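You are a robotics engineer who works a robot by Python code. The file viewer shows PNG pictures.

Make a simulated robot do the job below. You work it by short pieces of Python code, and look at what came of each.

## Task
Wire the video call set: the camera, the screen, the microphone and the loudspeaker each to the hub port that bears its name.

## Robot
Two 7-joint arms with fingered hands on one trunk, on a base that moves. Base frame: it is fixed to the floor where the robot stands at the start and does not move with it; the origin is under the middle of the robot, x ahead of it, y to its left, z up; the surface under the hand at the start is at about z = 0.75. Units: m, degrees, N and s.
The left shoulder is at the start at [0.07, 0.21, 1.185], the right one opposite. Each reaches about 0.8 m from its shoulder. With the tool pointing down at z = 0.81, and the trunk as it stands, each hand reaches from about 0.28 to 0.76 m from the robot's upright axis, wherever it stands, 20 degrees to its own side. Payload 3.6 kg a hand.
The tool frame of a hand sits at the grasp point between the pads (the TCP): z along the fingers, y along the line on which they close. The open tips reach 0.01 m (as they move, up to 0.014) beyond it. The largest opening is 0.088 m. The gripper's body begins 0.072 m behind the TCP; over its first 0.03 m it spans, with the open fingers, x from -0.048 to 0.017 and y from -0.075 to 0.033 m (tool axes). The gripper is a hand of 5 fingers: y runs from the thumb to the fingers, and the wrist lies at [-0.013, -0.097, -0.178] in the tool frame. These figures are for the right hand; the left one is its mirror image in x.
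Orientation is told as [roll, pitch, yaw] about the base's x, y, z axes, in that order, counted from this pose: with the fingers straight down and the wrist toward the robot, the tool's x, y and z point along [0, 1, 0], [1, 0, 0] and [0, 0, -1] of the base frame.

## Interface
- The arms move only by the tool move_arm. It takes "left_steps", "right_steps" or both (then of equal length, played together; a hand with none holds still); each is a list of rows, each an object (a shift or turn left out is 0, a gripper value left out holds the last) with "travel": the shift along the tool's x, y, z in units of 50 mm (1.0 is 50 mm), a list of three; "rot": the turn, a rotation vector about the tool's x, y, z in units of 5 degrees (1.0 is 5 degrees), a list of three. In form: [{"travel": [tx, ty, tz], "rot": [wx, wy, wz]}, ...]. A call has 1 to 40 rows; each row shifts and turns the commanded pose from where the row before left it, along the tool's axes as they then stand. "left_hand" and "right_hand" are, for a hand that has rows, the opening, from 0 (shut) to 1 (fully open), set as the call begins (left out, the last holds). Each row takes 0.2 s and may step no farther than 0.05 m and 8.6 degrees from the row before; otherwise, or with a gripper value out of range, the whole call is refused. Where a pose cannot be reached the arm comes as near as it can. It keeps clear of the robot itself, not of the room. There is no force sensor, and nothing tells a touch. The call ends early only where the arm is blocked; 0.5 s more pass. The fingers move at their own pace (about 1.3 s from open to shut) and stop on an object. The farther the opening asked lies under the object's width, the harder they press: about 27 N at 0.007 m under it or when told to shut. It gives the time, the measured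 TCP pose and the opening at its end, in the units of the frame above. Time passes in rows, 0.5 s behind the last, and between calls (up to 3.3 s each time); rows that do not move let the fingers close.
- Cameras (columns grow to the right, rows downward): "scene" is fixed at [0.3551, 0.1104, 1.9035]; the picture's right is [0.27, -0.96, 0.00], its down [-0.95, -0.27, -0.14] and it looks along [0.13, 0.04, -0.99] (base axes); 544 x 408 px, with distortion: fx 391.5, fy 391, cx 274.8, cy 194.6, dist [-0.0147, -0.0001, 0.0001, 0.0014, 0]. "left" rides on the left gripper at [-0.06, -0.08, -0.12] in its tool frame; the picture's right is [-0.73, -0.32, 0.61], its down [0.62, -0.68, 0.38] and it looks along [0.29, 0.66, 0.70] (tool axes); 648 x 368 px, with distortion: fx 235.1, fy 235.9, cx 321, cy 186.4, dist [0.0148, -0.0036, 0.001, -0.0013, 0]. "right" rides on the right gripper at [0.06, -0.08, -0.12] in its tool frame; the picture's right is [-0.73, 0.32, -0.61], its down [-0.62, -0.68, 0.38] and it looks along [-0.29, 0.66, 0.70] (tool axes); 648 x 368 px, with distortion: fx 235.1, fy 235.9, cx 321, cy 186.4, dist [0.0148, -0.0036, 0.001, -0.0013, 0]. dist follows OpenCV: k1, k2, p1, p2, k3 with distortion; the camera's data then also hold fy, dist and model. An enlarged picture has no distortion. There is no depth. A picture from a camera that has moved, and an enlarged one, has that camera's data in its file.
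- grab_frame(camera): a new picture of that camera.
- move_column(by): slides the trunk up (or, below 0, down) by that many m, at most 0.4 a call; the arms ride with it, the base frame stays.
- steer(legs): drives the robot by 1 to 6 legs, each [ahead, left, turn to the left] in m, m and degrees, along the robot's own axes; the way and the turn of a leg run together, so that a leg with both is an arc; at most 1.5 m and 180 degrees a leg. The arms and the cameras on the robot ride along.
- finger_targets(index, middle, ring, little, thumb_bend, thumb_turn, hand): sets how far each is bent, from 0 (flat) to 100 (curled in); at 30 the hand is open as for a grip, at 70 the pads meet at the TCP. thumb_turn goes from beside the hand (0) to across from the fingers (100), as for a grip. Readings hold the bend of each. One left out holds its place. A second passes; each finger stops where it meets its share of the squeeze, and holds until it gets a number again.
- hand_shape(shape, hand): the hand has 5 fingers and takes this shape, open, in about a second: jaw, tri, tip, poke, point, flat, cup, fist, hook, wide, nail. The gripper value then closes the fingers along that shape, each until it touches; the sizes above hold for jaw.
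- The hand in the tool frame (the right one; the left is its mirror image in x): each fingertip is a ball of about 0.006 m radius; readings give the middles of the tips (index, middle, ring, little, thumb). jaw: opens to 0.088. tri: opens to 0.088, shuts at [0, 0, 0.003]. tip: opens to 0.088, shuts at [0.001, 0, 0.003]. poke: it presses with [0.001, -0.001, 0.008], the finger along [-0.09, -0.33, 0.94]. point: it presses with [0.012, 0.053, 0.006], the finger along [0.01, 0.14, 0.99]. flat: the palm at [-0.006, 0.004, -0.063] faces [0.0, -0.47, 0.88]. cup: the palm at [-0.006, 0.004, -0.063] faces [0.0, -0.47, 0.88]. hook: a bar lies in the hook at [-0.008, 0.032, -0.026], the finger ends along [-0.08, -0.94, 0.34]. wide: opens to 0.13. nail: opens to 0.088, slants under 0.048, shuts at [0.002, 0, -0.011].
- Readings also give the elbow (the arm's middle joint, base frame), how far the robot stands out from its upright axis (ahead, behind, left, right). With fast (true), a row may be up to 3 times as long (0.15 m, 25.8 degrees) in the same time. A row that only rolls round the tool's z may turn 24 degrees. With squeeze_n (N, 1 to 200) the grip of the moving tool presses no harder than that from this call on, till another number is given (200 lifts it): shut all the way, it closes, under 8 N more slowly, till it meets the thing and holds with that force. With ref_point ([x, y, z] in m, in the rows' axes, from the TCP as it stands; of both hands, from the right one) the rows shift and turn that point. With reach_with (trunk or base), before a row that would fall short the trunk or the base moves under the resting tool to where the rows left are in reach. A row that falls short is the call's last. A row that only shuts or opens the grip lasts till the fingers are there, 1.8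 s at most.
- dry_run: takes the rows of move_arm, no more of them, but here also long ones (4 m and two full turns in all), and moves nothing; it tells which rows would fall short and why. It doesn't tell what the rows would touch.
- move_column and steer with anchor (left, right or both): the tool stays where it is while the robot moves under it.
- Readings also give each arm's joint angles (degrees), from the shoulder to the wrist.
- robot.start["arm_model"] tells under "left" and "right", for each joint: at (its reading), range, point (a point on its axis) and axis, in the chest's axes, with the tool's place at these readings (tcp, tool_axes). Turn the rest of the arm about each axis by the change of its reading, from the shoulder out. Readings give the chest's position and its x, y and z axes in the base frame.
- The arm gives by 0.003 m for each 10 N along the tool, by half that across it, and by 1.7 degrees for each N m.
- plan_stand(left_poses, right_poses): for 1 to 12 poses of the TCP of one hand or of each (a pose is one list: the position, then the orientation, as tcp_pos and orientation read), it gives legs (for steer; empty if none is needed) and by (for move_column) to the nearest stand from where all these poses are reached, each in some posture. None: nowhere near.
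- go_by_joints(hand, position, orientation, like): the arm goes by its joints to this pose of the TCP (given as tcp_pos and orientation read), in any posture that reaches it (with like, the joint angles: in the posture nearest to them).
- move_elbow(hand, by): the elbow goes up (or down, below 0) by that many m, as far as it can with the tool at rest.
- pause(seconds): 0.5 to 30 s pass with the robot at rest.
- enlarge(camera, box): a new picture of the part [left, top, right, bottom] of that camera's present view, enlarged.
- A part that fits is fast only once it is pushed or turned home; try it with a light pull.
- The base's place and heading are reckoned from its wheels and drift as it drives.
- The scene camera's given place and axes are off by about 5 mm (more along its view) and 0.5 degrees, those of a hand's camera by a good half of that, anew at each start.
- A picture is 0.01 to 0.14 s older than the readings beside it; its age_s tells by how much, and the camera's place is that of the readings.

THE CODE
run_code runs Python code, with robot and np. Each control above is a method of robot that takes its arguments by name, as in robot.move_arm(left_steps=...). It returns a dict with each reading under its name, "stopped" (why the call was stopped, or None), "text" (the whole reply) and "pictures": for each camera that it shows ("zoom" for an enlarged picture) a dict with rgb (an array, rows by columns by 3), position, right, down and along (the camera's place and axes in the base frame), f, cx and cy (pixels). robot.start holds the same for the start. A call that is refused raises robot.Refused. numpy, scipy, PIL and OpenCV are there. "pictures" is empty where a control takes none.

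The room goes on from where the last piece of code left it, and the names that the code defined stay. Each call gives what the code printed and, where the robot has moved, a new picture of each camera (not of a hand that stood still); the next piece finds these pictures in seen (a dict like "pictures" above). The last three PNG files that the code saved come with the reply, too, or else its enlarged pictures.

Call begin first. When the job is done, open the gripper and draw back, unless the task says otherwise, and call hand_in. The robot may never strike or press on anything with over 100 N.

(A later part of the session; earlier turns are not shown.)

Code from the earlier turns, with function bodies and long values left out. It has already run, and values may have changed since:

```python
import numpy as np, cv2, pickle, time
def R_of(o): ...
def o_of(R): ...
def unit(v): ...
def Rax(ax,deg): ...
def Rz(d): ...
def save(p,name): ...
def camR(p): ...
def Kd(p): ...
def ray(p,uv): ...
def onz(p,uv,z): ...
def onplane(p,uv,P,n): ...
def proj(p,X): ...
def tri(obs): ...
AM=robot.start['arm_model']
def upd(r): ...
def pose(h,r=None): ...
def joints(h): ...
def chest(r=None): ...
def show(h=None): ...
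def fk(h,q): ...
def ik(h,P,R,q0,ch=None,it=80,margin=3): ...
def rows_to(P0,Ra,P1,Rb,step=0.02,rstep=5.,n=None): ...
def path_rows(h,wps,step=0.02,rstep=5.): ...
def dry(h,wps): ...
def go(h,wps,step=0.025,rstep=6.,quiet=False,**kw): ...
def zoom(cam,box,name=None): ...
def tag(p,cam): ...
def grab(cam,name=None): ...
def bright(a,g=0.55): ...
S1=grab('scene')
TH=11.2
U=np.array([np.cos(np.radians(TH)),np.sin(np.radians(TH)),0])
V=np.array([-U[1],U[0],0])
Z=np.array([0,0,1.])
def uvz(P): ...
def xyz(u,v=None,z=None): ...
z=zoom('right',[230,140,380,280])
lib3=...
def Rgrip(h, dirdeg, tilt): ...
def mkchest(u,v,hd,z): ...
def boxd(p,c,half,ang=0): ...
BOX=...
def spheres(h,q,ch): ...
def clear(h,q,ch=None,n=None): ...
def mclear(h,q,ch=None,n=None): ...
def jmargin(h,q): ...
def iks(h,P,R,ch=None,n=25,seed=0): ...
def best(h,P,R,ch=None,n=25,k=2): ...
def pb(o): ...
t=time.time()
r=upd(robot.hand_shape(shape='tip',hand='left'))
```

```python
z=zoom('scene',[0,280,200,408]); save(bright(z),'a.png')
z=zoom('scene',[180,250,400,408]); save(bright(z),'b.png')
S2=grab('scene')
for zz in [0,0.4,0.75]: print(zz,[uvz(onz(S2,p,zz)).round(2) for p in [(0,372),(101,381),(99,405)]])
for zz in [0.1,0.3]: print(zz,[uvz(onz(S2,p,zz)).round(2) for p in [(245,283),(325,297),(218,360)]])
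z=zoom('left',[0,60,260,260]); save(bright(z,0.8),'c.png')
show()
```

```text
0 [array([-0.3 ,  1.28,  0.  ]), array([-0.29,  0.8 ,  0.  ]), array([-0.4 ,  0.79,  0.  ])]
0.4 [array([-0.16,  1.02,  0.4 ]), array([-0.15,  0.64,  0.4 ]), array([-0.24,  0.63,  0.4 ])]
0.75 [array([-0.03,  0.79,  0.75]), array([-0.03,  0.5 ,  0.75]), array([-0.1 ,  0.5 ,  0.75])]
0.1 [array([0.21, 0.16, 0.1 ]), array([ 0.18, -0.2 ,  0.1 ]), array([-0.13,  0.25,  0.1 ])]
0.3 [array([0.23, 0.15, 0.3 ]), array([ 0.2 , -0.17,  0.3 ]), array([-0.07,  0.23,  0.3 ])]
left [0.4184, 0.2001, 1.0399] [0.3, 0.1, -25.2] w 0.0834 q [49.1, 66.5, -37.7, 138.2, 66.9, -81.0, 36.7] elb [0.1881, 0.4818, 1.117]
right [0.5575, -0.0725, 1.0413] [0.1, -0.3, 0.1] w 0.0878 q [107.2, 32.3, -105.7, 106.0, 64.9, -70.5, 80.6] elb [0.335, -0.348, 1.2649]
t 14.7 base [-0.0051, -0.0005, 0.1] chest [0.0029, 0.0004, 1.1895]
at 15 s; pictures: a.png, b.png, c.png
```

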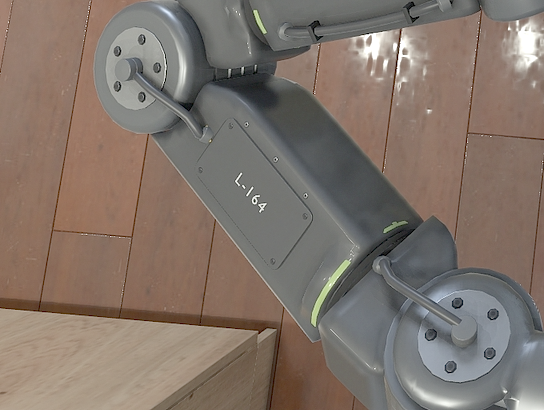

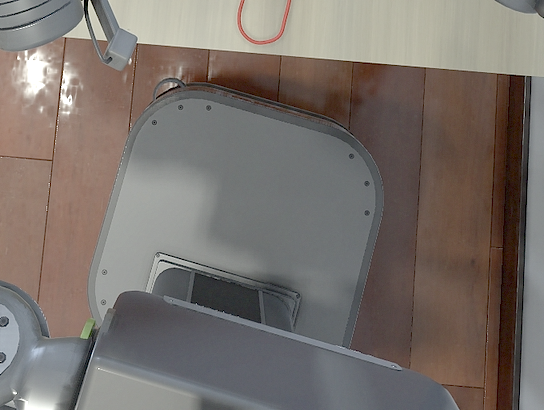

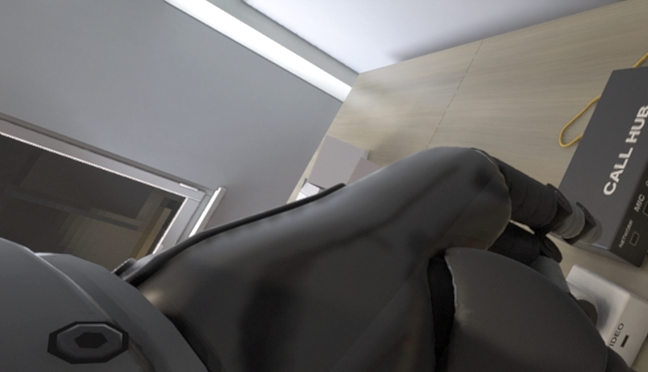

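```python
lib4 = r'''
_A={}
for _h in ['left','right']:
    m=AM[_h]; ax=np.array([unit(a) for a in m['axis']])
    Ks=np.array([[[0,-a[2],a[1]],[a[2],0,-a[0]],[-a[1],a[0],0]] for a in ax])
    _A[_h]=(ax,np.array(m['point'],float),np.array(m['at'],float),Ks,Ks@Ks,np.array(m['tcp'],float),np.array(m['tool_axes'],float).T,np.array(m['range'],float))
I3=np.eye(3)
def fk(h,q):
    ax,pt,at,K,K2,tcp,TA,_=_A[h]; th=np.radians(np.asarray(q)-at)
    Rs=I3+np.sin(th)[:,None,None]*K+(1-np.cos(th))[:,None,None]*K2
    Rr=I3; t=np.zeros(3); pts=np.empty((7,3)); axs=np.empty((7,3))
    for i in range(7):
        pw=Rr@pt[i]+t; pts[i]=pw; axs[i]=Rr@ax[i]; Rr=Rr@Rs[i]; t=pw-Rr@pt[i]
    return Rr@tcp+t,Rr@TA,pts,axs
def logR(M):
    w=np.array([M[2,1]-M[1,2],M[0,2]-M[2,0],M[1,0]-M[0,1]])/2; s=np.sqrt(w@w); c=(M[0,0]+M[1,1]+M[2,2]-1)/2
    return w*(np.arctan2(s,c)/s) if s>1e-9 else w
def jac(p,pts,axs):
    d=p-pts
    return np.array([axs[:,1]*d[:,2]-axs[:,2]*d[:,1],axs[:,2]*d[:,0]-axs[:,0]*d[:,2],axs[:,0]*d[:,1]-axs[:,1]*d[:,0],*(0.3*axs.T)])
def ik(h,P,R,q0,ch=None,it=60,margin=1):
    c,C=ch or chest(); P=C.T@(np.asarray(P)-c); R=C.T@R
    lo,hi=_A[h][7].T; lo=lo+margin; hi=hi-margin
    q=np.clip(np.array(q0,float),lo,hi)
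    for k in range(it):
        p,Rr,pts,axs=fk(h,q)
        e=np.concatenate([P-p,0.3*logR(R@Rr.T)]); en=np.sqrt(e@e)
        if en<2e-4: break
        J=jac(p,pts,axs); act=np.ones(7)
        for _ in range(3):
            Ja=J*act; dq=np.degrees(Ja.T@np.linalg.solve(Ja@Ja.T+1e-4*np.eye(6),e))
            bad=((q>=hi)&(dq>0))|((q<=lo)&(dq<0))
            if not bad.any(): break
            act[bad]=0
        q=np.clip(q+dq*min(1,20/max(1e-9,np.abs(dq).max())),lo,hi)
    return q,float(en),(C@pts.T).T+c
def selfmotion(h,P,R,q,ch,step=7):
    out=[q]
    for sg in (1,-1):
        qq=q; prev=None
        for k in range(70):
            p,Rr,pts,axs=fk(h,qq); n=np.linalg.svd(jac(p,pts,axs))[2][-1]
            if prev is None: n=n*sg*np.sign(n[np.argmax(np.abs(n))])
            elif n@prev<0: n=-n
            prev=n; q2,e,_=ik(h,P,R,qq+n*step,ch,it=6)
            if e>1e-3 or np.linalg.norm(q2-qq)<step*0.5: break
            qq=q2; out.append(qq)
    return out
def iks(h,P,R,ch=None,n=8,seed=0,q0=None,ns=9):
    rng=np.random.default_rng(seed); lo,hi=_A[h][7].T; ch=ch or chest(); Q=[]
    s=1 if h=='right' else -1
    seeds=([q0] if q0 is not None else [])+[[20,30,-30,90,0,-50,60],[60,60,-70,90,50,-50,80],[0,30,-20,90,150,60,-70]]+[rng.uniform(lo*0.7,hi*0.7) for i in range(n)]
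    for sd in seeds[:max(n,1)]:
        q,e,pts=ik(h,P,R,sd,ch,it=40)
        if e<1e-3 and (not Q or np.linalg.norm(np.array(Q)-q,axis=1).min()>10): Q+=selfmotion(h,P,R,q,ch)
    return [(jmargin(h,q),mclear(h,q,ch,ns),q,uvz(ch[1]@fk(h,q)[2][3]+ch[0])) for q in Q]
def score(s): return min(s[0]/20,s[1][0]/0.07)+0.002*s[0]
def best(h,P,R,ch=None,n=6,k=1,q0=None):
    o=iks(h,P,R,ch,n,q0=q0); o.sort(key=lambda s:-score(s)); return o[:k]
def jpath(h,q0,q1,ch=None,n=16):
    cs=[mclear(h,q0+(q1-q0)*t,ch) for t in np.linspace(0,1,n)]
    return min(cs)
def cam_pose(h,campos,target,roll=0,up=Z):
    # tool pose that puts the hand camera at campos looking at target; roll 0: tool z as much downward as can be
    s=1 if h=='right' else -1
    cp=np.array([s*0.06,-0.08,-0.12]); al=unit([-s*0.29,0.66,0.70])
    d=unit(np.asarray(target)-np.asarray(campos))
    a2=unit(np.array([0,0,1.])-al*al[2]); b2=unit(-up+d*(up@d)); b2=Rax(d,roll)@b2
    R=np.array([d,b2,np.cross(d,b2)]).T@np.array([al,a2,np.cross(al,a2)])
    return np.asarray(campos)-R@cp,R
def goj(h,P,R,q=None,minc=0.015,force=False):
    q0=joints(h)
    if q is None:
        o=iks(h,P,R,None,4,q0=q0)
        o.sort(key=lambda s:-(min(score(s),1.2)-np.linalg.norm(s[2]-q0)/250))
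        if not o: print('no IK'); return None
        for s in o[:25]:
            if jpath(h,q0,s[2])[0]>min(minc,mclear(h,q0)[0]-0.002): break
        else: s=o[0]
        q=s[2]
    c=jpath(h,q0,q); print('plan q',q.round(0),'path clear',c)
    if c[0]<min(minc,mclear(h,q0)[0]-0.003) and not force: print('NOT MOVED'); return None
    r=upd(robot.go_by_joints(hand=h,position=[float(x) for x in P],orientation=[float(x) for x in o_of(R)],like=[float(x) for x in q]))
    p,Rr=pose(h); print(h,'at uvz',uvz(p),'err mm',((P-p)*1000).round(1),'q',r[h+'_joint angles'],'clear',mclear(h,joints(h)))
    return r
'''
open('lib4.py','w').write(lib4); exec(lib4)
t=time.time()
for ch in [mkchest(0.1,0.03,0,1.22),mkchest(0.1,0.03,0,1.3),mkchest(0.16,0.03,0,1.3),mkchest(0.16,0.1,-15,1.3)]:
  print('chest',uvz(ch[0]))
  for name,h,p,d in [('hubMIC','left',(0.67,-0.005),0),('hubSPK','left',(0.67,-0.125),0),('scr','left',(0.525,-0.18),25),('spk','left',(0.54,-0.31),30),('cam','right',(0.625,0.145),-3),('mic','right',(0.495,0.2),8),('red','left',(0.55,0.0),0)]:
    print(name,h,end=''); pb(best(h,xyz(*p,0.785),Rgrip(h,d+180,-35),ch))
print(time.time()-t)
```

```text
chest [0.1  0.03 1.22]
hubMIC left   m40 (0.023, 'camera') [ 45.  17. -72.  71.  50. -30. -51.] elb [0.39 0.3  1.01]
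hubSPK left   m19 (-0.02, 'screen') [ 56.  -4. -90.  50.  48. -22. -33.] elb [0.42 0.19 1.05]
scr left   m12 (0.117, 'screenbase') [ 38. -11. -88.  71.  -8. -61.  21.] elb [0.35 0.15 0.99]
spk left   none
cam right   m20 (0.063, 'screen') [ 24.  -3. -45.  73.  21. -44. -58.] elb [ 0.31 -0.14  0.95]
mic right   m31 (0.105, 'mic') [ 40.   8. -89.  89.  14. -41. -13.] elb [ 0.37 -0.19  0.99]
red left   m35 (0.082, 'mic') [ 15.  18. -49. 100.  26. -46. -53.] elb [0.26 0.31 0.94]
chest [0.1  0.03 1.3 ]
hubMIC left   m32 (0.023, 'camera') [ 48.   9. -88.  49.  76. -12. -69.] elb [0.4  0.26 1.1 ]
hubSPK left   none
scr left   m6 (0.117, 'screenbase') [ 33. -17. -90.  49. -17. -46.  29.] elb [0.32 0.12 1.06]
spk left   none
cam right   m18 (0.065, 'screen') [ 28.  -5. -53.  52.  29. -26. -61.] elb [ 0.33 -0.13  1.04]
mic right   m26 (0.105, 'mic') [ 35.   3. -91.  72.   8. -27. -11.] elb [ 0.35 -0.17  1.05]
red left   m40 (0.082, 'mic') [ 16.  17. -56.  83.  28. -31. -55.] elb [0.27 0.3  1.02]
chest [0.16 0.03 1.3 ]
hubMIC left   m38 (0.023, 'camera') [ 31.  15. -66.  69.  40. -24. -55.] elb [0.39 0.29 1.05]
hubSPK left   m18 (-0.02, 'screen') [ 44.  -5. -89.  47.  27. -17. -21.] elb [0.44 0.18 1.08]
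scr left   m10 (0.117, 'screenbase') [ 26. -13. -90.  60. -23. -54.  29.] elb [0.35 0.14 1.04]
spk left   none
cam right   m19 (0.063, 'screen') [ 14.  -4. -45.  69.  16. -33. -60.] elb [ 0.32 -0.14  1.01]
mic right   m29 (0.105, 'mic') [ 28.   6. -91.  81.  -3. -34.  -7.] elb [ 0.37 -0.18  1.03]
red left   m40 (0.082, 'mic') [  4.  17. -50.  93.  19. -34. -56.] elb [0.27 0.31 1.  ]
chest [0.16 0.1  1.3 ]
hubMIC left   m34 (0.023, 'camera') [ 14.  11. -38.  76.  24. -32. -58.] elb [0.38 0.3  1.01]
hubSPK left   m24 (-0.02, 'screen') [ 45.   1. -90.  51.   7. -22.   9.] elb [0.49 0.21 1.09]
scr left   m7 (0.115, 'screen') [ 32. -16. -90.  51. -19. -59.  40.] elb [0.4  0.14 1.06]
spk left   none
cam right   m20 (0.069, 'screen') [ 22.  -3. -59.  64.  34. -31. -71.] elb [ 0.3  -0.11  1.02]
mic right   m30 (0.105, 'mic') [ 26.   7. -89.  83.  16. -29. -35.] elb [ 0.3  -0.16  1.02]
red left   m28 (0.082, 'mic') [ -9.   5. -31.  95.   8. -36. -61.] elb [0.26 0.3  0.99]
7.891668081283569
at 15 s; pictures: none, as the robot has not moved
```

```python
r=upd(robot.move_column(by=0.1)); show()
P,R=cam_pose('left',xyz(0.40,0.10,0.98),xyz(0.66,-0.02,0.78))
print(uvz(P),o_of(R)); pb(best('left',P,R,k=3))
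P2,R2=cam_pose('right',xyz(0.38,-0.2,1.02),xyz(0.6,-0.15,0.78))
print(uvz(P2),o_of(R2)); pb(best('right',P2,R2,k=3))
for h,PP,RR in [('left',P,R),('right',P2,R2)]:
    q=best(h,PP,RR)[0][2]; print(jpath(h,joints(h),q))
```

```text
left [0.4198, 0.1995, 1.1374] [0.3, 0.1, -25.2] w 0.0875 q [48.9, 66.5, -38.1, 138.2, 66.5, -80.6, 36.7] elb [0.1885, 0.4855, 1.2165]
right [0.5587, -0.0742, 1.1404] [0.1, -0.2, 0.1] w 0.0878 q [107.2, 32.3, -106.1, 105.9, 64.8, -70.1, 80.7] elb [0.3323, -0.3481, 1.3646]
t 16.6 base [-0.0051, -0.0005, 0.1] chest [0.0041, 0.0008, 1.2908]
[0.5143 0.0723 0.8772] [  3.7383  -8.4403 -37.5715]
   m32 (0.108, 'fanmotor') [  8.  36. -27. 105.  39. -49.  -9.] elb [0.2  0.35 1.04]
   m30 (0.111, 'fanhead') [  7.  32. -23. 105.  38. -51. -13.] elb [0.2  0.33 1.03]
   m34 (0.097, 'fanmotor') [ 10.  39. -31. 105.  39. -47.  -6.] elb [0.21 0.36 1.05]
[ 0.4746 -0.2018  0.8957] [ 1.0517  2.3921 47.7466]
   m19 (0.067, 'wall') [ 29.  32. -44.  97.  48. -62.  -8.] elb [ 0.15 -0.39  1.06]
   m21 (0.057, 'wall') [ 32.  35. -48.  97.  50. -60.  -5.] elb [ 0.15 -0.4   1.08]
   m16 (0.078, 'wall') [ 26.  30. -39.  97.  46. -65. -11.] elb [ 0.14 -0.38  1.05]
(0.028, 'fanmotor')
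(0.034, 'speaker')
at 17 s; pictures: scene, right, left
```

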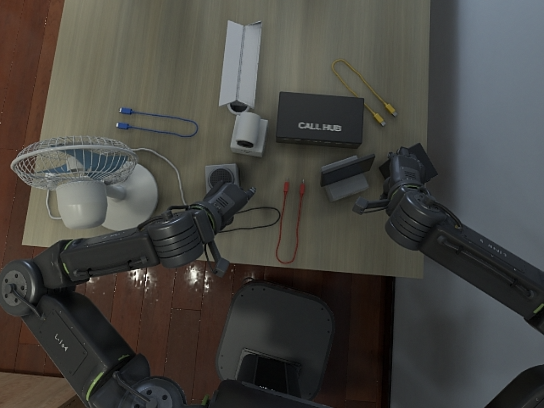

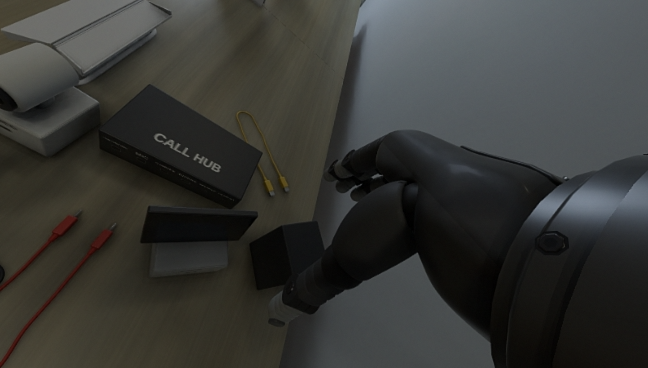

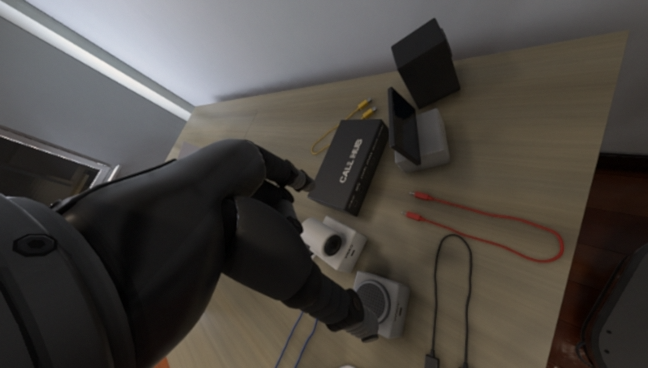

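```python
lib5 = r'''
CAMT={}
for _h,s in [('right',1),('left',-1)]:
    p=robot.start['pictures'][_h]; P_,R_=pose(_h,robot.start)
    CAMT[_h]=(R_.T@(p['position']-P_),camR(p)@R_)
def cam_pose(h,campos,target,roll=0,px=None):
    cp,CR=CAMT[h]; px=px or ((430,150) if h=='left' else (212,150))
    al=unit(CR.T@np.array([(px[0]-321)/235.1,(px[1]-186.4)/235.9,1]))
    d=unit(np.asarray(target)-np.asarray(campos))
    a2=unit(np.array([0,0,1.])-al*al[2]); b2=unit(-Z+d*(Z@d)); b2=Rax(d,roll)@b2
    R=np.array([d,b2,np.cross(d,b2)]).T@np.array([al,a2,np.cross(al,a2)])
    return np.asarray(campos)-R@cp,R
def grip(h,val,n=4,**kw):
    return upd(robot.move_arm(**{h+'_steps':[{'travel':[0,0,0]}]*n,h+'_hand':float(val)},**kw))
def zoomat(cam,X,size,name=None,p=None,g=None):
    # enlarge round the point X; size = width of the view in m at X
    p=p or grab(cam); uv=proj(p,X); dist=(np.asarray(X)-p['position'])@p['along']
    H,W=p['rgb'].shape[:2]; w=min(W,max(size*p['f']/dist,W/12)); hh=w*H/W
    x0=np.clip(uv[0]-w/2,0,W-w); y0=np.clip(uv[1]-hh/2,0,H-hh)
    z=zoom(cam,[x0,y0,x0+w,y0+hh])
    if name: save(bright(z,g) if g else z,name)
    return z
'''
open('lib5.py','w').write(lib5); exec(lib5)
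print(CAMT)
P,R=cam_pose('left',xyz(0.38,0.08,0.99),xyz(0.66,-0.05,0.78))
print(uvz(P),o_of(R)); 
r=goj('left',P,R)
r=grip('left',0.1,1)
r=upd(robot.hand_shape(shape='tip',hand='right')); r=grip('right',0.1,1)
```

```text
{'right': (array([ 0.0597, -0.0801, -0.1208]), array([[-0.727 ,  0.3245, -0.6051],
       [-0.6236, -0.6809,  0.3841],
       [-0.2874,  0.6565,  0.6974]])), 'left': (array([-0.0604, -0.0779, -0.1202]), array([[-0.7273, -0.3198,  0.6072],
       [ 0.6211, -0.6831,  0.3842],
       [ 0.2919,  0.6566,  0.6954]]))}
[0.5045 0.1064 0.9007] [ -4.9963 -20.7466   0.1586]
plan q [  0.  44. -34. 117. -10. -47.  62.] path clear (0.04, 'fanmotor')
left at uvz [0.5043 0.1064 0.9003] err mm [0.2 0.1 0.4] q [-0.2, 44.1, -33.6, 117.3, -9.5, -47.1, 61.8] clear (0.093, 'mic')
at 24 s; pictures: scene, right, left
```

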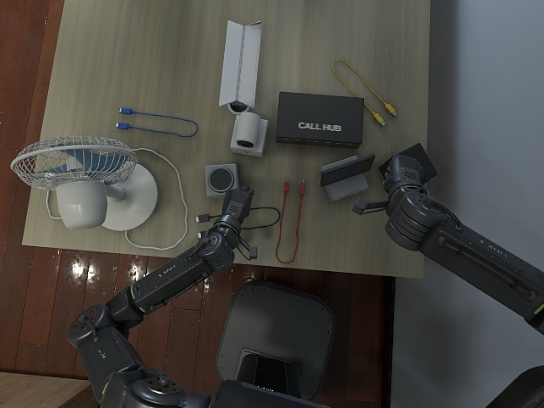

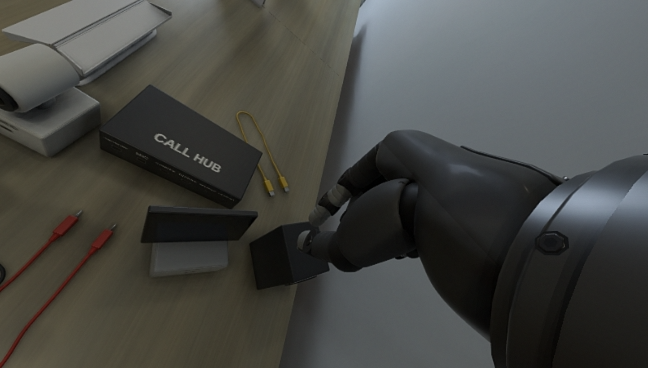

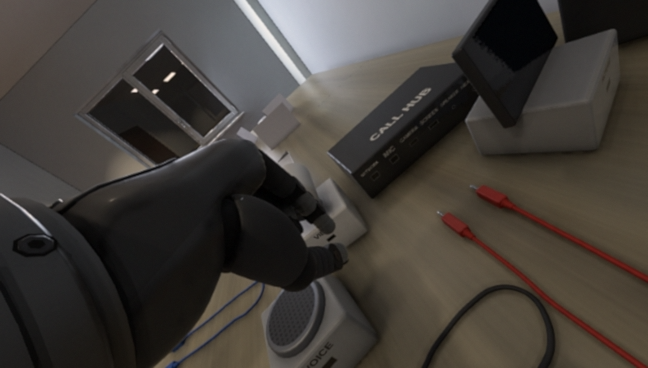

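```python
DATA=[]
def tiles(cam,boxes=None):
    if boxes is None:
        if cam=='left': boxes=[[x,y,x+216,y+123] for x in (230,432) for y in (0,122,245)]
        elif cam=='right': boxes=[[x,y,x+216,y+123] for x in (0,202) for y in (0,122,245)]
        else: boxes=[[x,y,x+109,y+82] for x in (110,215,320) for y in (45,123,200)]
    full=grab(cam); T=[zoom(cam,b) for b in boxes]
    DATA.append({'cam':cam,'full':full,'tiles':T}); return DATA[-1]
t=time.time(); d=tiles('left'); print(time.time()-t); tiles('right'); tiles('scene'); print(time.time()-t)
z=zoomat('left',xyz(0.69,-0.02,0.79),0.2,'a.png',g=0.6)
z=zoomat('left',xyz(0.55,0.0,0.765),0.12,'b.png',g=0.7)
z=zoomat('left',xyz(0.51,0.2,0.79),0.1,'c.png',g=0.7)
```

```text
5.331031799316406
17.42373514175415
at 24 s; pictures: a.png, b.png, c.png
```

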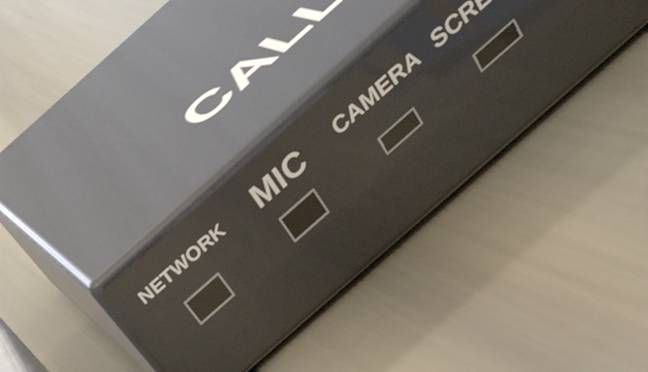

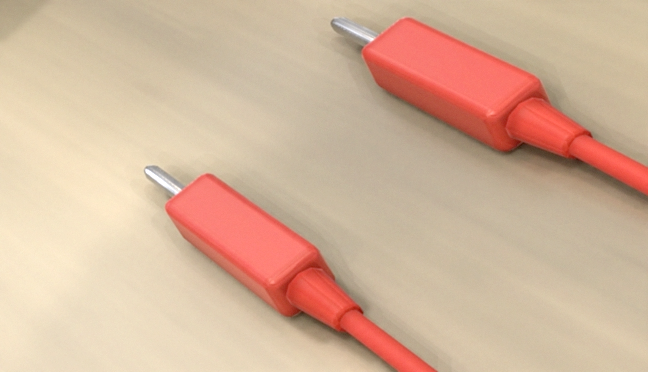

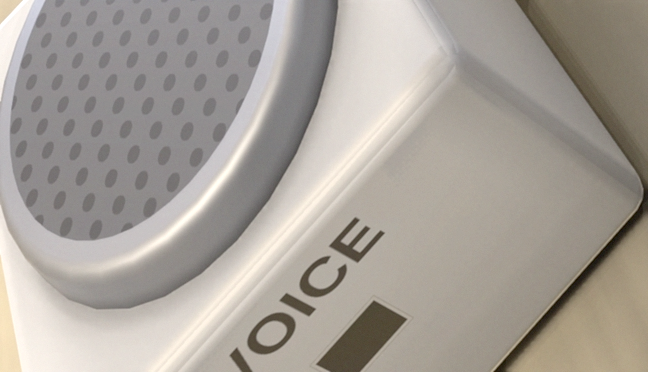

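```python
views=[((0.40,-0.02,1.0),(0.66,-0.08,0.78),-20),((0.36,-0.12,0.98),(0.58,-0.22,0.78),-30),((0.50,0.05,1.12),(0.70,-0.1,0.78),-30),((0.36,0.12,1.02),(0.60,0.12,0.78),10)]
for c,t_,ro in views:
    P,R=cam_pose('left',xyz(*c),xyz(*t_),ro)
    print(uvz(P),o_of(R).round(0),end=''); pb(best('left',P,R,q0=joints('left')))
```

```text
[0.49   0.0271 0.8824] [-18. -10.  28.]   m22 (0.206, 'table') [ -8.   1. -17. 112. -24. -59.  52.] elb [0.1  0.19 0.98]
[ 0.4477 -0.0963  0.8539] [-25.  -6.  24.]   m22 (0.185, 'table') [ -1.   2. -37. 100. -28. -59.  74.] elb [0.13 0.18 0.99]
[0.5645 0.0739 0.9806] [-16.   6.  11.]   m16 (0.045, 'fanhead') [ 101.   46. -131.  107.   47.  -38.  105.] elb [0.37 0.35 1.32]
[0.4529 0.1981 0.9228] [  5. -11.  16.]   m13 (0.159, 'fanhead') [-18.   5.   4. 131. -10. -67.  15.] elb [0.05 0.24 0.99]
at 24 s; pictures: none, as the robot has not moved
```

```python
rviews=[((0.42,-0.15,1.1),(0.64,-0.05,0.78),0),((0.38,-0.2,1.02),(0.64,-0.1,0.78),0),((0.36,-0.28,0.98),(0.56,-0.25,0.78),0),((0.36,-0.28,0.98),(0.56,-0.25,0.78),25),((0.40,-0.05,1.0),(0.66,0.03,0.78),20),((0.38,0.02,1.0),(0.6,0.17,0.78),20),((0.5,-0.1,1.1),(0.7,0.0,0.78),20)]
for c,t_,ro in rviews:
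    P,R=cam_pose('right',xyz(*c),xyz(*t_),ro)
    print(uvz(P),o_of(R).round(0),end=''); b=best('right',P,R,q0=joints('right')); pb(b)
    if b: print('      path',jpath('right',joints('right'),b[0][2]))
```

```text
[ 0.5151 -0.191   0.9823] [ 1. -3. 22.]   m15 (0.052, 'wall') [ 102.   31. -132.  105.   39.  -36.   88.] elb [ 0.27 -0.41  1.33]
      path (0.052, 'wall')
[ 0.4943 -0.2383  0.9197] [  4. -14.  18.]   m28 (0.105, 'wall') [ 11.  26. -24. 106.  22. -53.  13.] elb [ 0.08 -0.36  1.02]
      path (0.029, 'speaker')
[ 0.4562 -0.3431  0.8736] [  3. -11.   6.]   m30 (0.112, 'wall') [  0.  25.  -8. 103.  21. -51.   8.] elb [ 0.03 -0.35  1.01]
      path (0.033, 'speaker')
[ 0.4327 -0.3329  0.8515] [ 19.  -4. -14.]   m31 (0.108, 'wall') [ -4.  26.  -9. 103.  20. -50.  35.] elb [ 0.01 -0.35  1.01]
      path (0.028, 'speaker')
[ 0.4962 -0.0903  0.883 ] [ 19. -10.  -2.]   m26 (0.181, 'screen') [  8.   6. -34.  99.  -8. -55.  46.] elb [ 0.09 -0.25  0.99]
      path (0.043, 'screen')
[0.4828 0.0092 0.8821] [ 18. -10.  15.]   m33 (0.144, 'wall') [  68.   13. -114.   93.    6.  -48.  115.] elb [ 0.29 -0.32  1.17]
      path (0.033, 'screen')
[ 0.5697 -0.1399  0.9653] [11.  4.  8.]   m27 (0.097, 'wall') [  92.   21. -120.   86.   58.  -38.   83.] elb [ 0.3  -0.36  1.29]
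      path (0.052, 'screen')
at 24 s; pictures: none, as the robot has not moved
```

```python
lib6 = r'''
def spheres(h,q,ch):
    c,C=ch; p,R,pts,axs=fk(h,q); pts=pts@C.T+c; p=C@p+c; R=C@R
    s=1 if h=='right' else -1
    t=np.linspace(0.3,1,4)[:,None]; A=pts[1]*(1-t)+pts[3]*t
    t=np.linspace(0.2,1,5)[:,None]; B=pts[3]*(1-t)+pts[5]*t
    H=np.array([(-0.013,-0.064,-0.134,0.042),(-0.013,-0.035,-0.095,0.04),(-0.013,0.0,-0.055,0.036),(0.06,-0.08,-0.12,0.02),(0.03,-0.085,-0.14,0.015),(0,0,-0.012,0.021)])
    Hc=p+(H[:,:3]*[s,1,1])@R.T
    return np.c_[np.r_[A,B,Hc],np.r_[[0.065]*4,[0.055]*5,H[:,3]]]
def near(h,P,R,qlike):
    o=iks(h,P,R,None,4,q0=qlike)
    o.sort(key=lambda s:-(min(score(s),1.2)-np.linalg.norm(s[2]-np.asarray(qlike))/200))
    return o[0][2] if o else None
'''
open('lib6.py','w').write(lib6); exec(lib6)
P,R=cam_pose('right',xyz(0.36,-0.2,1.10),xyz(0.66,-0.1,0.80),0)
q=near('right',P,R,[11,26,-24,106,22,-53,13]); print(uvz(P),q)
r=goj('right',P,R,q)
if r: tiles('right')
```

```text
[ 0.4678 -0.245   0.9954] [ 16.6024  35.8106 -27.4223 120.6939  24.1685 -67.8838  27.1138]
plan q [ 17.  36. -27. 121.  24. -68.  27.] path clear (0.047, 'wall')
right at uvz [ 0.4691 -0.245   0.9951] err mm [-1.4 -0.2  0.3] q [16.6, 36.3, -27.4, 121.3, 24.4, -67.8, 27.5] clear (0.054, 'wall')
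at 27 s; pictures: scene, right, 084_zoom.png, 085_zoom.png, 086_zoom.png
```

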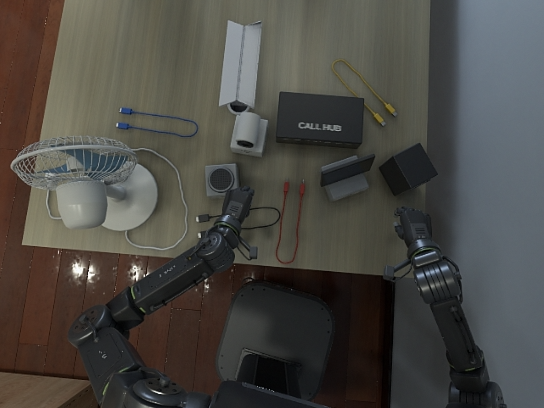

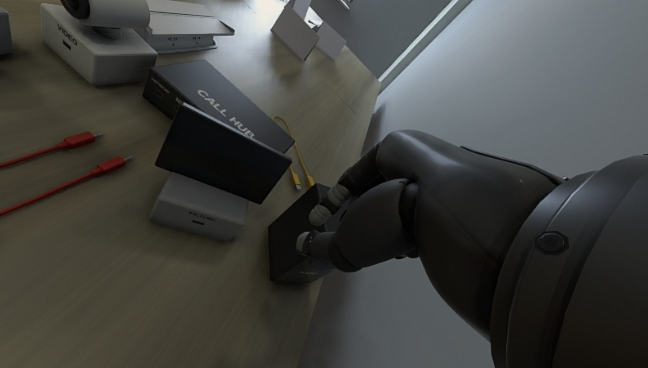

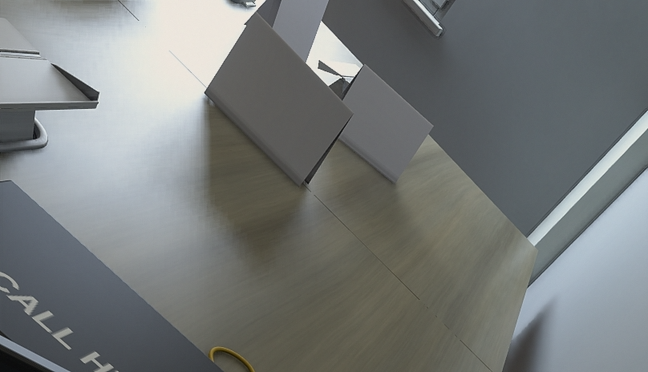

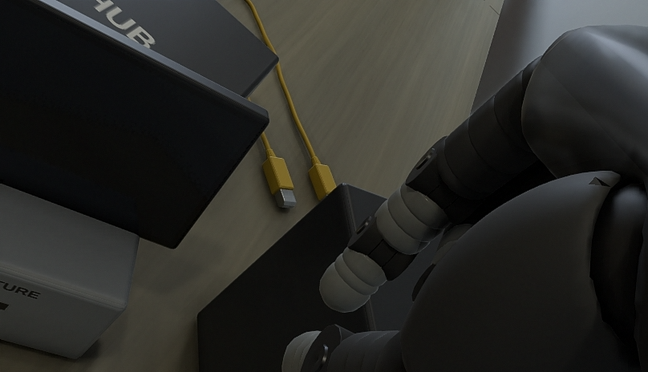

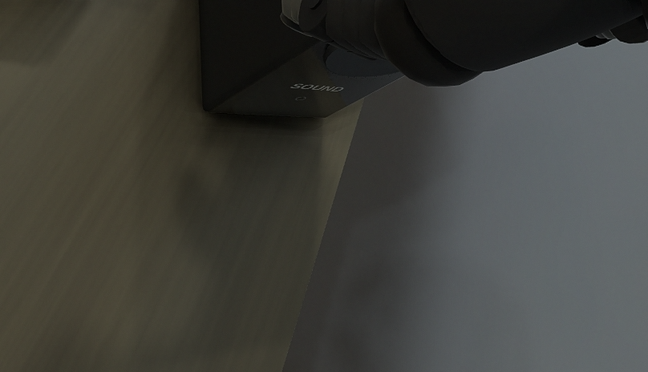

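```python
def sheet(ps,name,w=324,cols=3,g=0.7):
    ims=[cv2.resize(bright(p,g) if g else np.asarray(p['rgb'] if isinstance(p,dict) else p).astype(np.uint8),(w,int(w*0.57)),interpolation=cv2.INTER_AREA) for p in ps]
    while len(ims)%cols: ims.append(ims[0]*0)
    save(np.vstack([np.hstack(ims[i:i+cols]) for i in range(0,len(ims),cols)]),name)
rviews=[((0.34,-0.3,0.99),(0.57,-0.27,0.78),10),((0.36,-0.2,1.02),(0.62,-0.05,0.78),-10),((0.38,-0.1,1.02),(0.66,0.0,0.78),20),((0.48,-0.12,1.12),(0.7,-0.02,0.78),20)]
fs=[]
for c,t_,ro in rviews:
    P,R=cam_pose('right',xyz(*c),xyz(*t_),ro)
    r=goj('right',P,R,near('right',P,R,joints('right')))
    if r: fs.append(tiles('right')['full'])
sheet(fs,'a.png',cols=2)
```

```text
plan q [ -5.  31.  -6. 107.  24. -48.  22.] path clear (0.054, 'wall')
right at uvz [ 0.4303 -0.3613  0.8777] err mm [ 0.1 -0.4  0. ] q [-5.6, 30.6, -5.7, 106.8, 24.1, -47.5, 21.3] clear (0.089, 'wall')
plan q [ 12.  29. -26. 108.  31. -49.  -4.] path clear (0.038, 'speaker')
right at uvz [ 0.4903 -0.2148  0.933 ] err mm [-0.2 -0.5  0.8] q [11.7, 29.0, -26.8, 108.8, 30.6, -49.4, -3.0] clear (0.047, 'speaker')
plan q [  2.   4. -21. 107.   2. -57.  27.] path clear (0.047, 'speaker')
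right at uvz [ 0.4778 -0.1356  0.9041] err mm [ 0.3 -0.4 -1.1] q [1.5, 4.0, -21.4, 108.2, 2.0, -57.6, 27.0] clear (0.085, 'speaker')
plan q [ 62.  31. -75.  94.  43. -64.  63.] path clear (0.045, 'screen')
right at uvz [ 0.5504 -0.1608  0.9854] err mm [-0.9 -1.4  0.3] q [59.8, 31.4, -71.9, 95.4, 42.0, -65.8, 61.5] clear (0.06, 'wall')
at 33 s; pictures: scene, right, a.png
```

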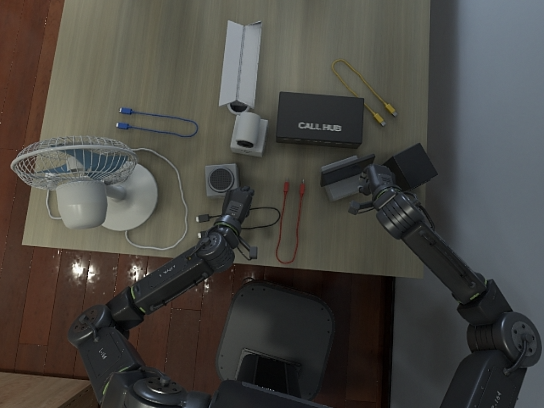

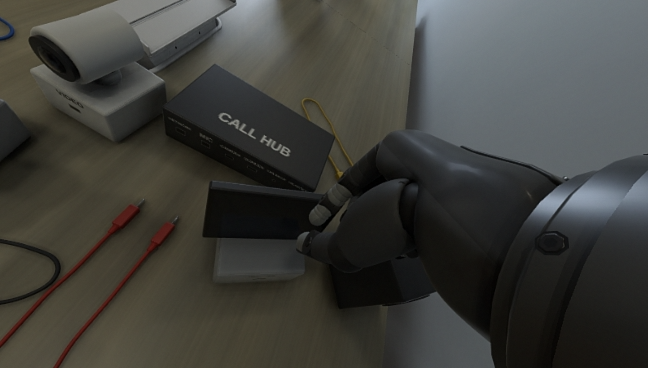

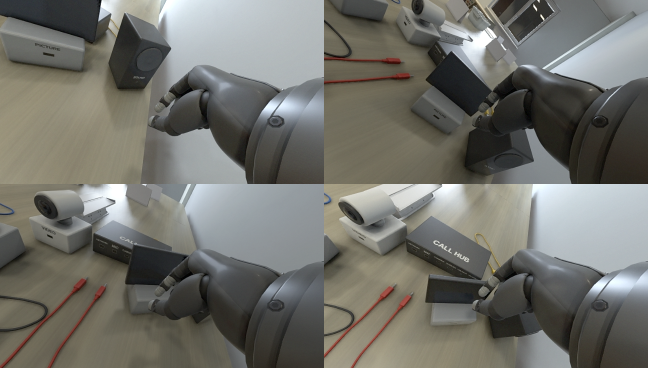

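```python
P,R=cam_pose('right',xyz(0.33,-0.27,1.06),xyz(0.60,-0.15,0.78),0)
r=goj('right',P,R,near('right',P,R,[5,25,-15,115,22,-55,15])); tiles('right')
views=[((0.40,-0.02,1.0),(0.66,-0.08,0.78),-20),((0.36,-0.08,0.99),(0.58,-0.22,0.78),-25),((0.46,0.08,1.08),(0.68,-0.08,0.78),-20),((0.36,0.12,1.03),(0.60,0.14,0.78),0),((0.42,0.15,1.06),(0.62,-0.05,0.78),10)]
fs=[]
for c,t_,ro in views:
    P,R=cam_pose('left',xyz(*c),xyz(*t_),ro)
    r=goj('left',P,R,near('left',P,R,joints('left')))
    if r: fs.append(tiles('left')['full'])
sheet(fs,'a.png',cols=2)
pickle.dump(DATA,open('data.pkl','wb'))
```

```text
plan q [  3.  34. -10. 116.  37. -60.   3.] path clear (0.055, 'speaker')
right at uvz [ 0.4419 -0.3061  0.9554] err mm [-0.6  1.6  0. ] q [2.8, 36.0, -10.8, 116.8, 37.6, -59.0, 4.3] clear (0.06, 'wall')
plan q [ -8.   0. -17. 112. -24. -59.  52.] path clear (0.077, 'mic')
left at uvz [0.4895 0.0261 0.8826] err mm [ 0.4  1.  -0.2] q [-1.9, 14.5, -28.5, 112.3, -21.4, -65.4, 68.5] clear (0.108, 'screen')
plan q [  2.  12. -38. 107. -15. -57.  63.] path clear (0.081, 'screenbase')
left at uvz [ 0.4569 -0.067   0.8696] err mm [-0.1 -0.8 -0.7] q [0.2, 10.5, -36.1, 107.2, -16.0, -56.8, 61.4] clear (0.083, 'screenbase')
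plan q [ 21.  46. -34. 112.  30. -62.  52.] path clear (0.063, 'fanmotor')
left at uvz [0.5464 0.1001 0.9517] err mm [ 0.8 -1.4  0.8] q [19.0, 45.0, -32.3, 112.6, 29.4, -62.6, 50.8] clear (0.066, 'fanmotor')
plan q [-20.   1.   6. 133. -14. -70.  25.] path clear (0.066, 'fanmotor')
left at uvz [0.4357 0.203  0.9211] err mm [-1.  -0.4  0.6] q [-20.2, 0.6, 6.0, 133.5, -14.0, -70.2, 24.6] clear (0.103, 'fanhead')
plan q [  5.  36.  -8. 114.  42. -60.  -9.] path clear (0.066, 'fanhead')
left at uvz [0.5413 0.1405 0.9628] err mm [ 0.2 -1.3  0.5] q [4.6, 37.4, -8.7, 114.7, 41.2, -59.8, -7.8] clear (0.068, 'fanhead')
at 43 s; pictures: scene, right, left, a.png
```

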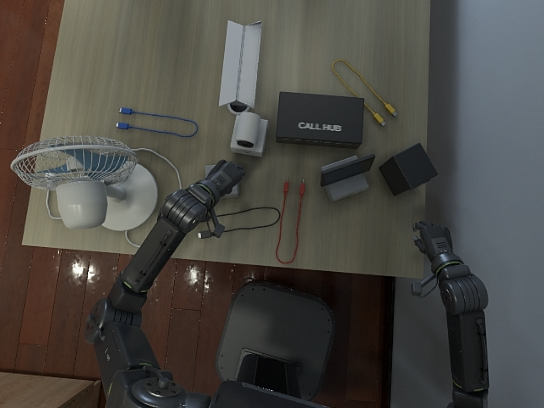

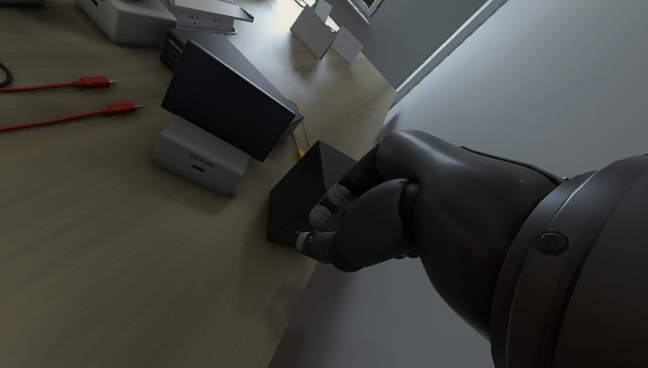

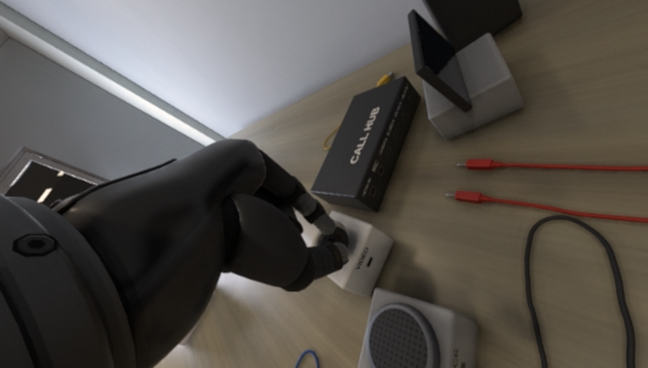

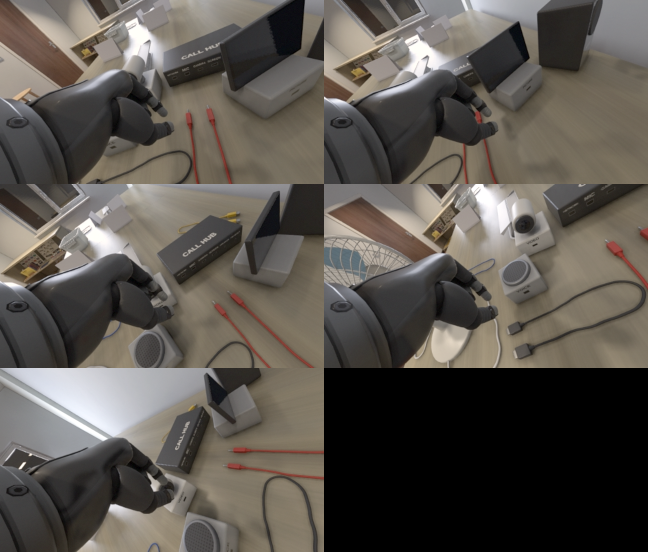

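```python
lib7 = r'''
def fproj(p,X):
    Xc=(X-np.asarray(p['position']))@camR(p).T; z=np.maximum(Xc[...,2],1e-4)
    x=Xc[...,0]/z; y=Xc[...,1]/z; d=p.get('dist')
    if d is not None:
        r2=np.minimum(x*x+y*y,4); k=1+d[0]*r2+d[1]*r2*r2
        x,y=x*k+2*d[2]*x*y+d[3]*(r2+2*x*x),y*k+d[2]*(r2+2*y*y)+2*d[3]*x*y
    return np.stack([p['f']*x+p['cx'],p.get('fy',p['f'])*y+p['cy']],-1)
def ortho(ps,O,e1,e2,w,hh,res):
    # picture of the plane O+a*e1+b*e2; a from 0..w to the right, b from 0..hh downward
    a=np.arange(int(round(w/res)))*res; b=np.arange(int(round(hh/res)))*res
    X=np.asarray(O)+a[None,:,None]*np.asarray(e1)+b[:,None,None]*np.asarray(e2)
    out=np.zeros(X.shape[:2]+(3,),np.uint8); msk=np.zeros(X.shape[:2],bool)
    for p in (ps if isinstance(ps,list) else [ps]):
        uv=fproj(p,X).astype(np.float32); H,W=p['rgb'].shape[:2]
        m=(uv[...,0]>=0)&(uv[...,0]<=W-1)&(uv[...,1]>=0)&(uv[...,1]<=H-1)
        im=cv2.remap(np.asarray(p['rgb']).astype(np.uint8),uv[...,0],uv[...,1],cv2.INTER_CUBIC,borderMode=cv2.BORDER_REPLICATE)
        out[m]=im[m]; msk|=m
    return out,msk
'''
open('lib7.py','w').write(lib7); exec(lib7)
print([(i,d['cam']) for i,d in enumerate(DATA)])
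print(DATA[0]['tiles'][0]['f'],DATA[0]['tiles'][0]['cx'],DATA[0]['tiles'][0]['cy'],DATA[0]['tiles'][0]['rgb'].shape)
ims=[]
for i in [0,1,2,6,9,11]:
    im,m=ortho([DATA[i]['full']]+DATA[i]['tiles'],xyz(0.85,0.3,0.755),-V,-U,0.6,0.5,0.0015); ims.append(bright(im,0.7))
save(np.vstack([np.hstack(ims[:3]),np.hstack(ims[3:])]),'a.png')
```

```text
[(0, 'left'), (1, 'right'), (2, 'scene'), (3, 'right'), (4, 'right'), (5, 'right'), (6, 'right'), (7, 'right'), (8, 'right'), (9, 'left'), (10, 'left'), (11, 'left'), (12, 'left'), (13, 'left')]
707.3 272.5 558.8 (372, 648, 3)
at 43 s; pictures: a.png
```

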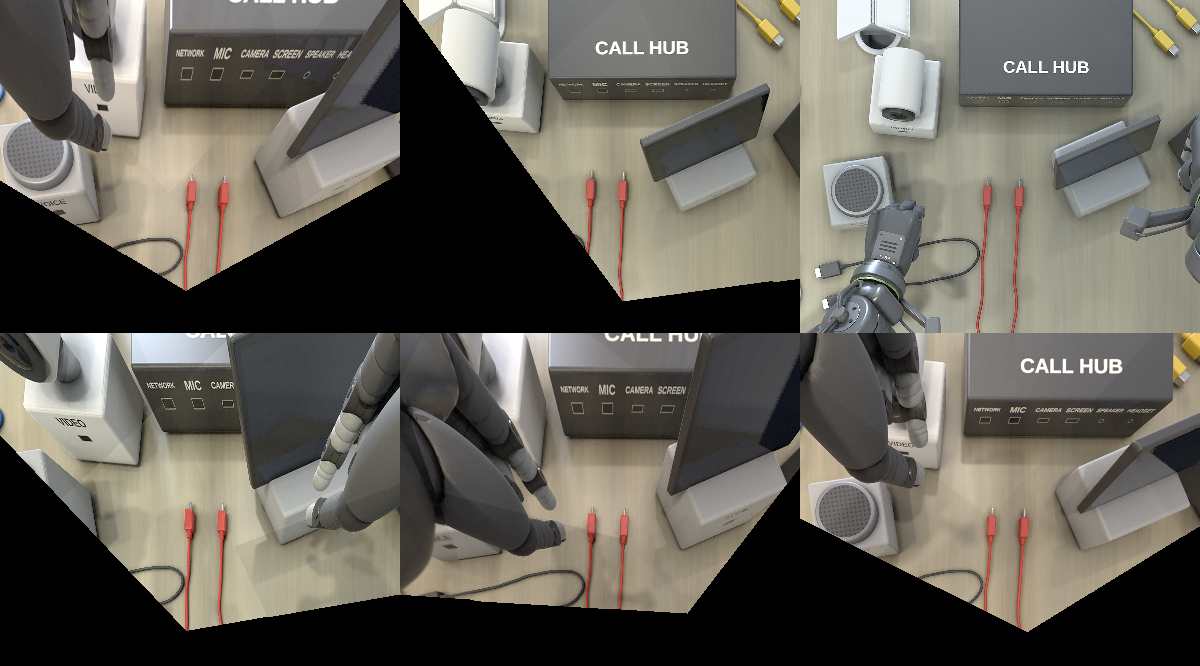

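```python
def face(c,ang):
    # vertical face with centre c (uvz), inward normal at heading ang; returns centre, e1 (right), e2 (down), normal(in)
    n=Rz(ang)@U; return xyz(*c),np.cross(n,Z),-Z,n
PL={'hubtop':(xyz(0.745,-0.065,0.822),-V,-U,-Z,0.2,0.08),
    'hubfront':(*face((0.697,-0.07,0.795),0),0.28,0.07),
    'camfront':(*face((0.648,0.135,0.795),-3),0.09,0.06),
    'scrfront':(*face((0.550,-0.175,0.795),25),0.12,0.06),
    'micfront':(*face((0.515,0.195,0.795),8),0.09,0.06),
    'spkfront':(*face((0.575,-0.31,0.795),38),0.09,0.06),
    'red':(xyz(0.555,-0.01,0.768),-V,-U,-Z,0.11,0.08),
    'yel':(xyz(0.80,-0.26,0.768),-V,-U,-Z,0.11,0.1)}
def plim(name,ps,res=0.0003,PL=PL):
    c,e1,e2,n,w,hh=PL[name]; O=c-e1*w/2-e2*hh/2
    return ortho(ps,O,e1,e2,w,hh,res)+(O,)
rowsim=[]
for name in ['camfront','scrfront','micfront','spkfront']:
    row=[]
    for i,d in enumerate(DATA):
        im,m,O=plim(name,[d['full']]+d['tiles'],0.001); im=cv2.resize(bright(im,0.7),(90,60)); row.append(im)
    rowsim.append(np.hstack(row))
save(np.vstack(rowsim),'a.png')
row=[bright(plim('hubfront',[d['full']]+d['tiles'],0.0007)[0],0.7) for d in DATA]+[np.zeros((100,400,3),np.uint8)]
save(np.vstack([np.hstack(row[i:i+3]) for i in range(0,15,3)]),'b.png')
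```

```text
at 43 s; pictures: a.png, b.png
```

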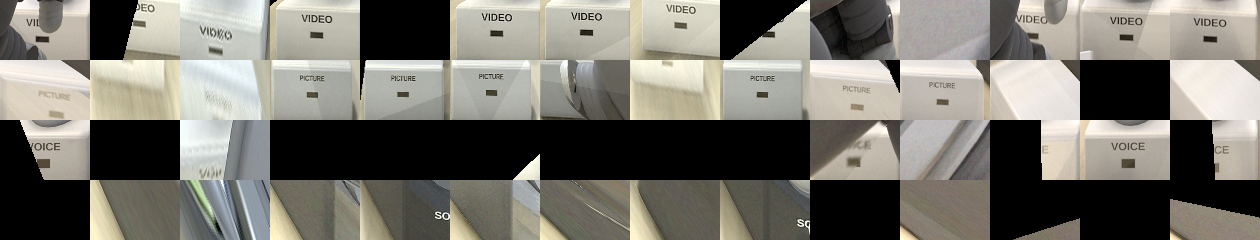

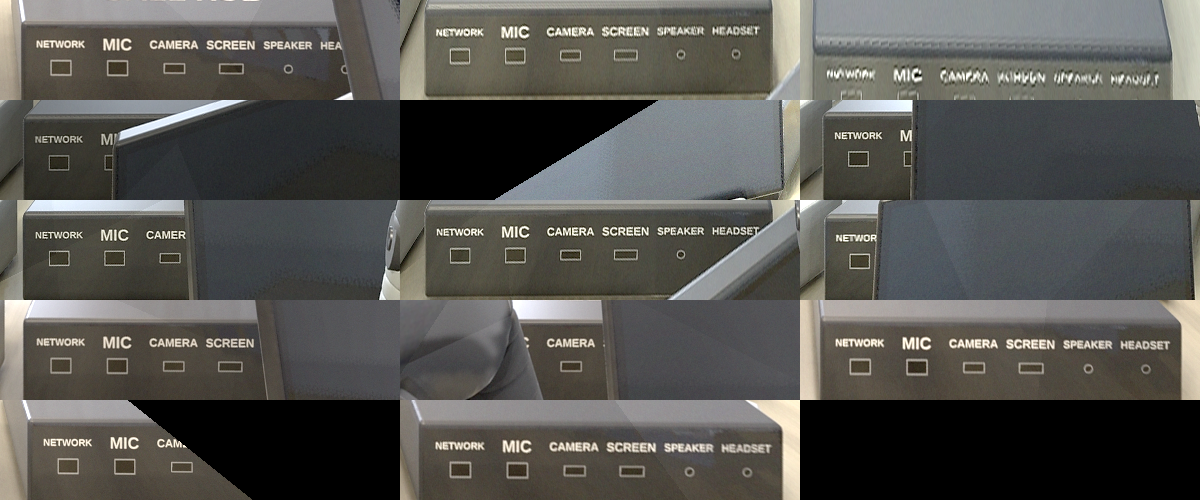

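```python
from scipy.optimize import least_squares
PL['spkfront']=(*face((0.595,-0.345,0.795),42),0.1,0.07)
PL['hubfront']=(*face((0.699,-0.07,0.795),0),0.30,0.09)
for k in ['camfront','scrfront','micfront']: PL[k]=PL[k][:4]+(0.11,0.08)
PL['hubtop']=(xyz(0.745,-0.065,0.822),-V,-U,-Z,0.2,0.08)
RES=0.00025
def hp(im):
    g=np.log(cv2.cvtColor(im,cv2.COLOR_RGB2GRAY).astype(np.float32)+8)
    return cv2.GaussianBlur(g,(0,0),1.2)-cv2.GaussianBlur(g,(0,0),10)
def ncc(T,I):
    r=cv2.matchTemplate(I,T,cv2.TM_CCOEFF_NORMED); _,mx,_,(x,y)=cv2.minMaxLoc(r)
    if 0<x<r.shape[1]-1 and 0<y<r.shape[0]-1:
        dx=(r[y,x-1]-r[y,x+1])/(2*(r[y,x-1]-2*r[y,x]+r[y,x+1])); dy=(r[y-1,x]-r[y+1,x])/(2*(r[y-1,x]-2*r[y,x]+r[y+1,x]))
        return mx,x+dx,y+dy
    return 0,x,y
ims=[bright(plim(n,[DATA[i]['full']]+DATA[i]['tiles'],0.0005)[0],0.7) for n,i in [('hubfront',13),('hubtop',1),('camfront',6),('scrfront',4),('micfront',12),('spkfront',4)]]
can=np.zeros((340,1000,3),np.uint8); can[:180,:600]=ims[0]; can[:160,600:]=ims[1]
for j,im in enumerate(ims[2:]): can[180:180+im.shape[0],j*220:j*220+im.shape[1]]=im
save(can,'a.png')
```

```text
at 43 s; pictures: a.png
```

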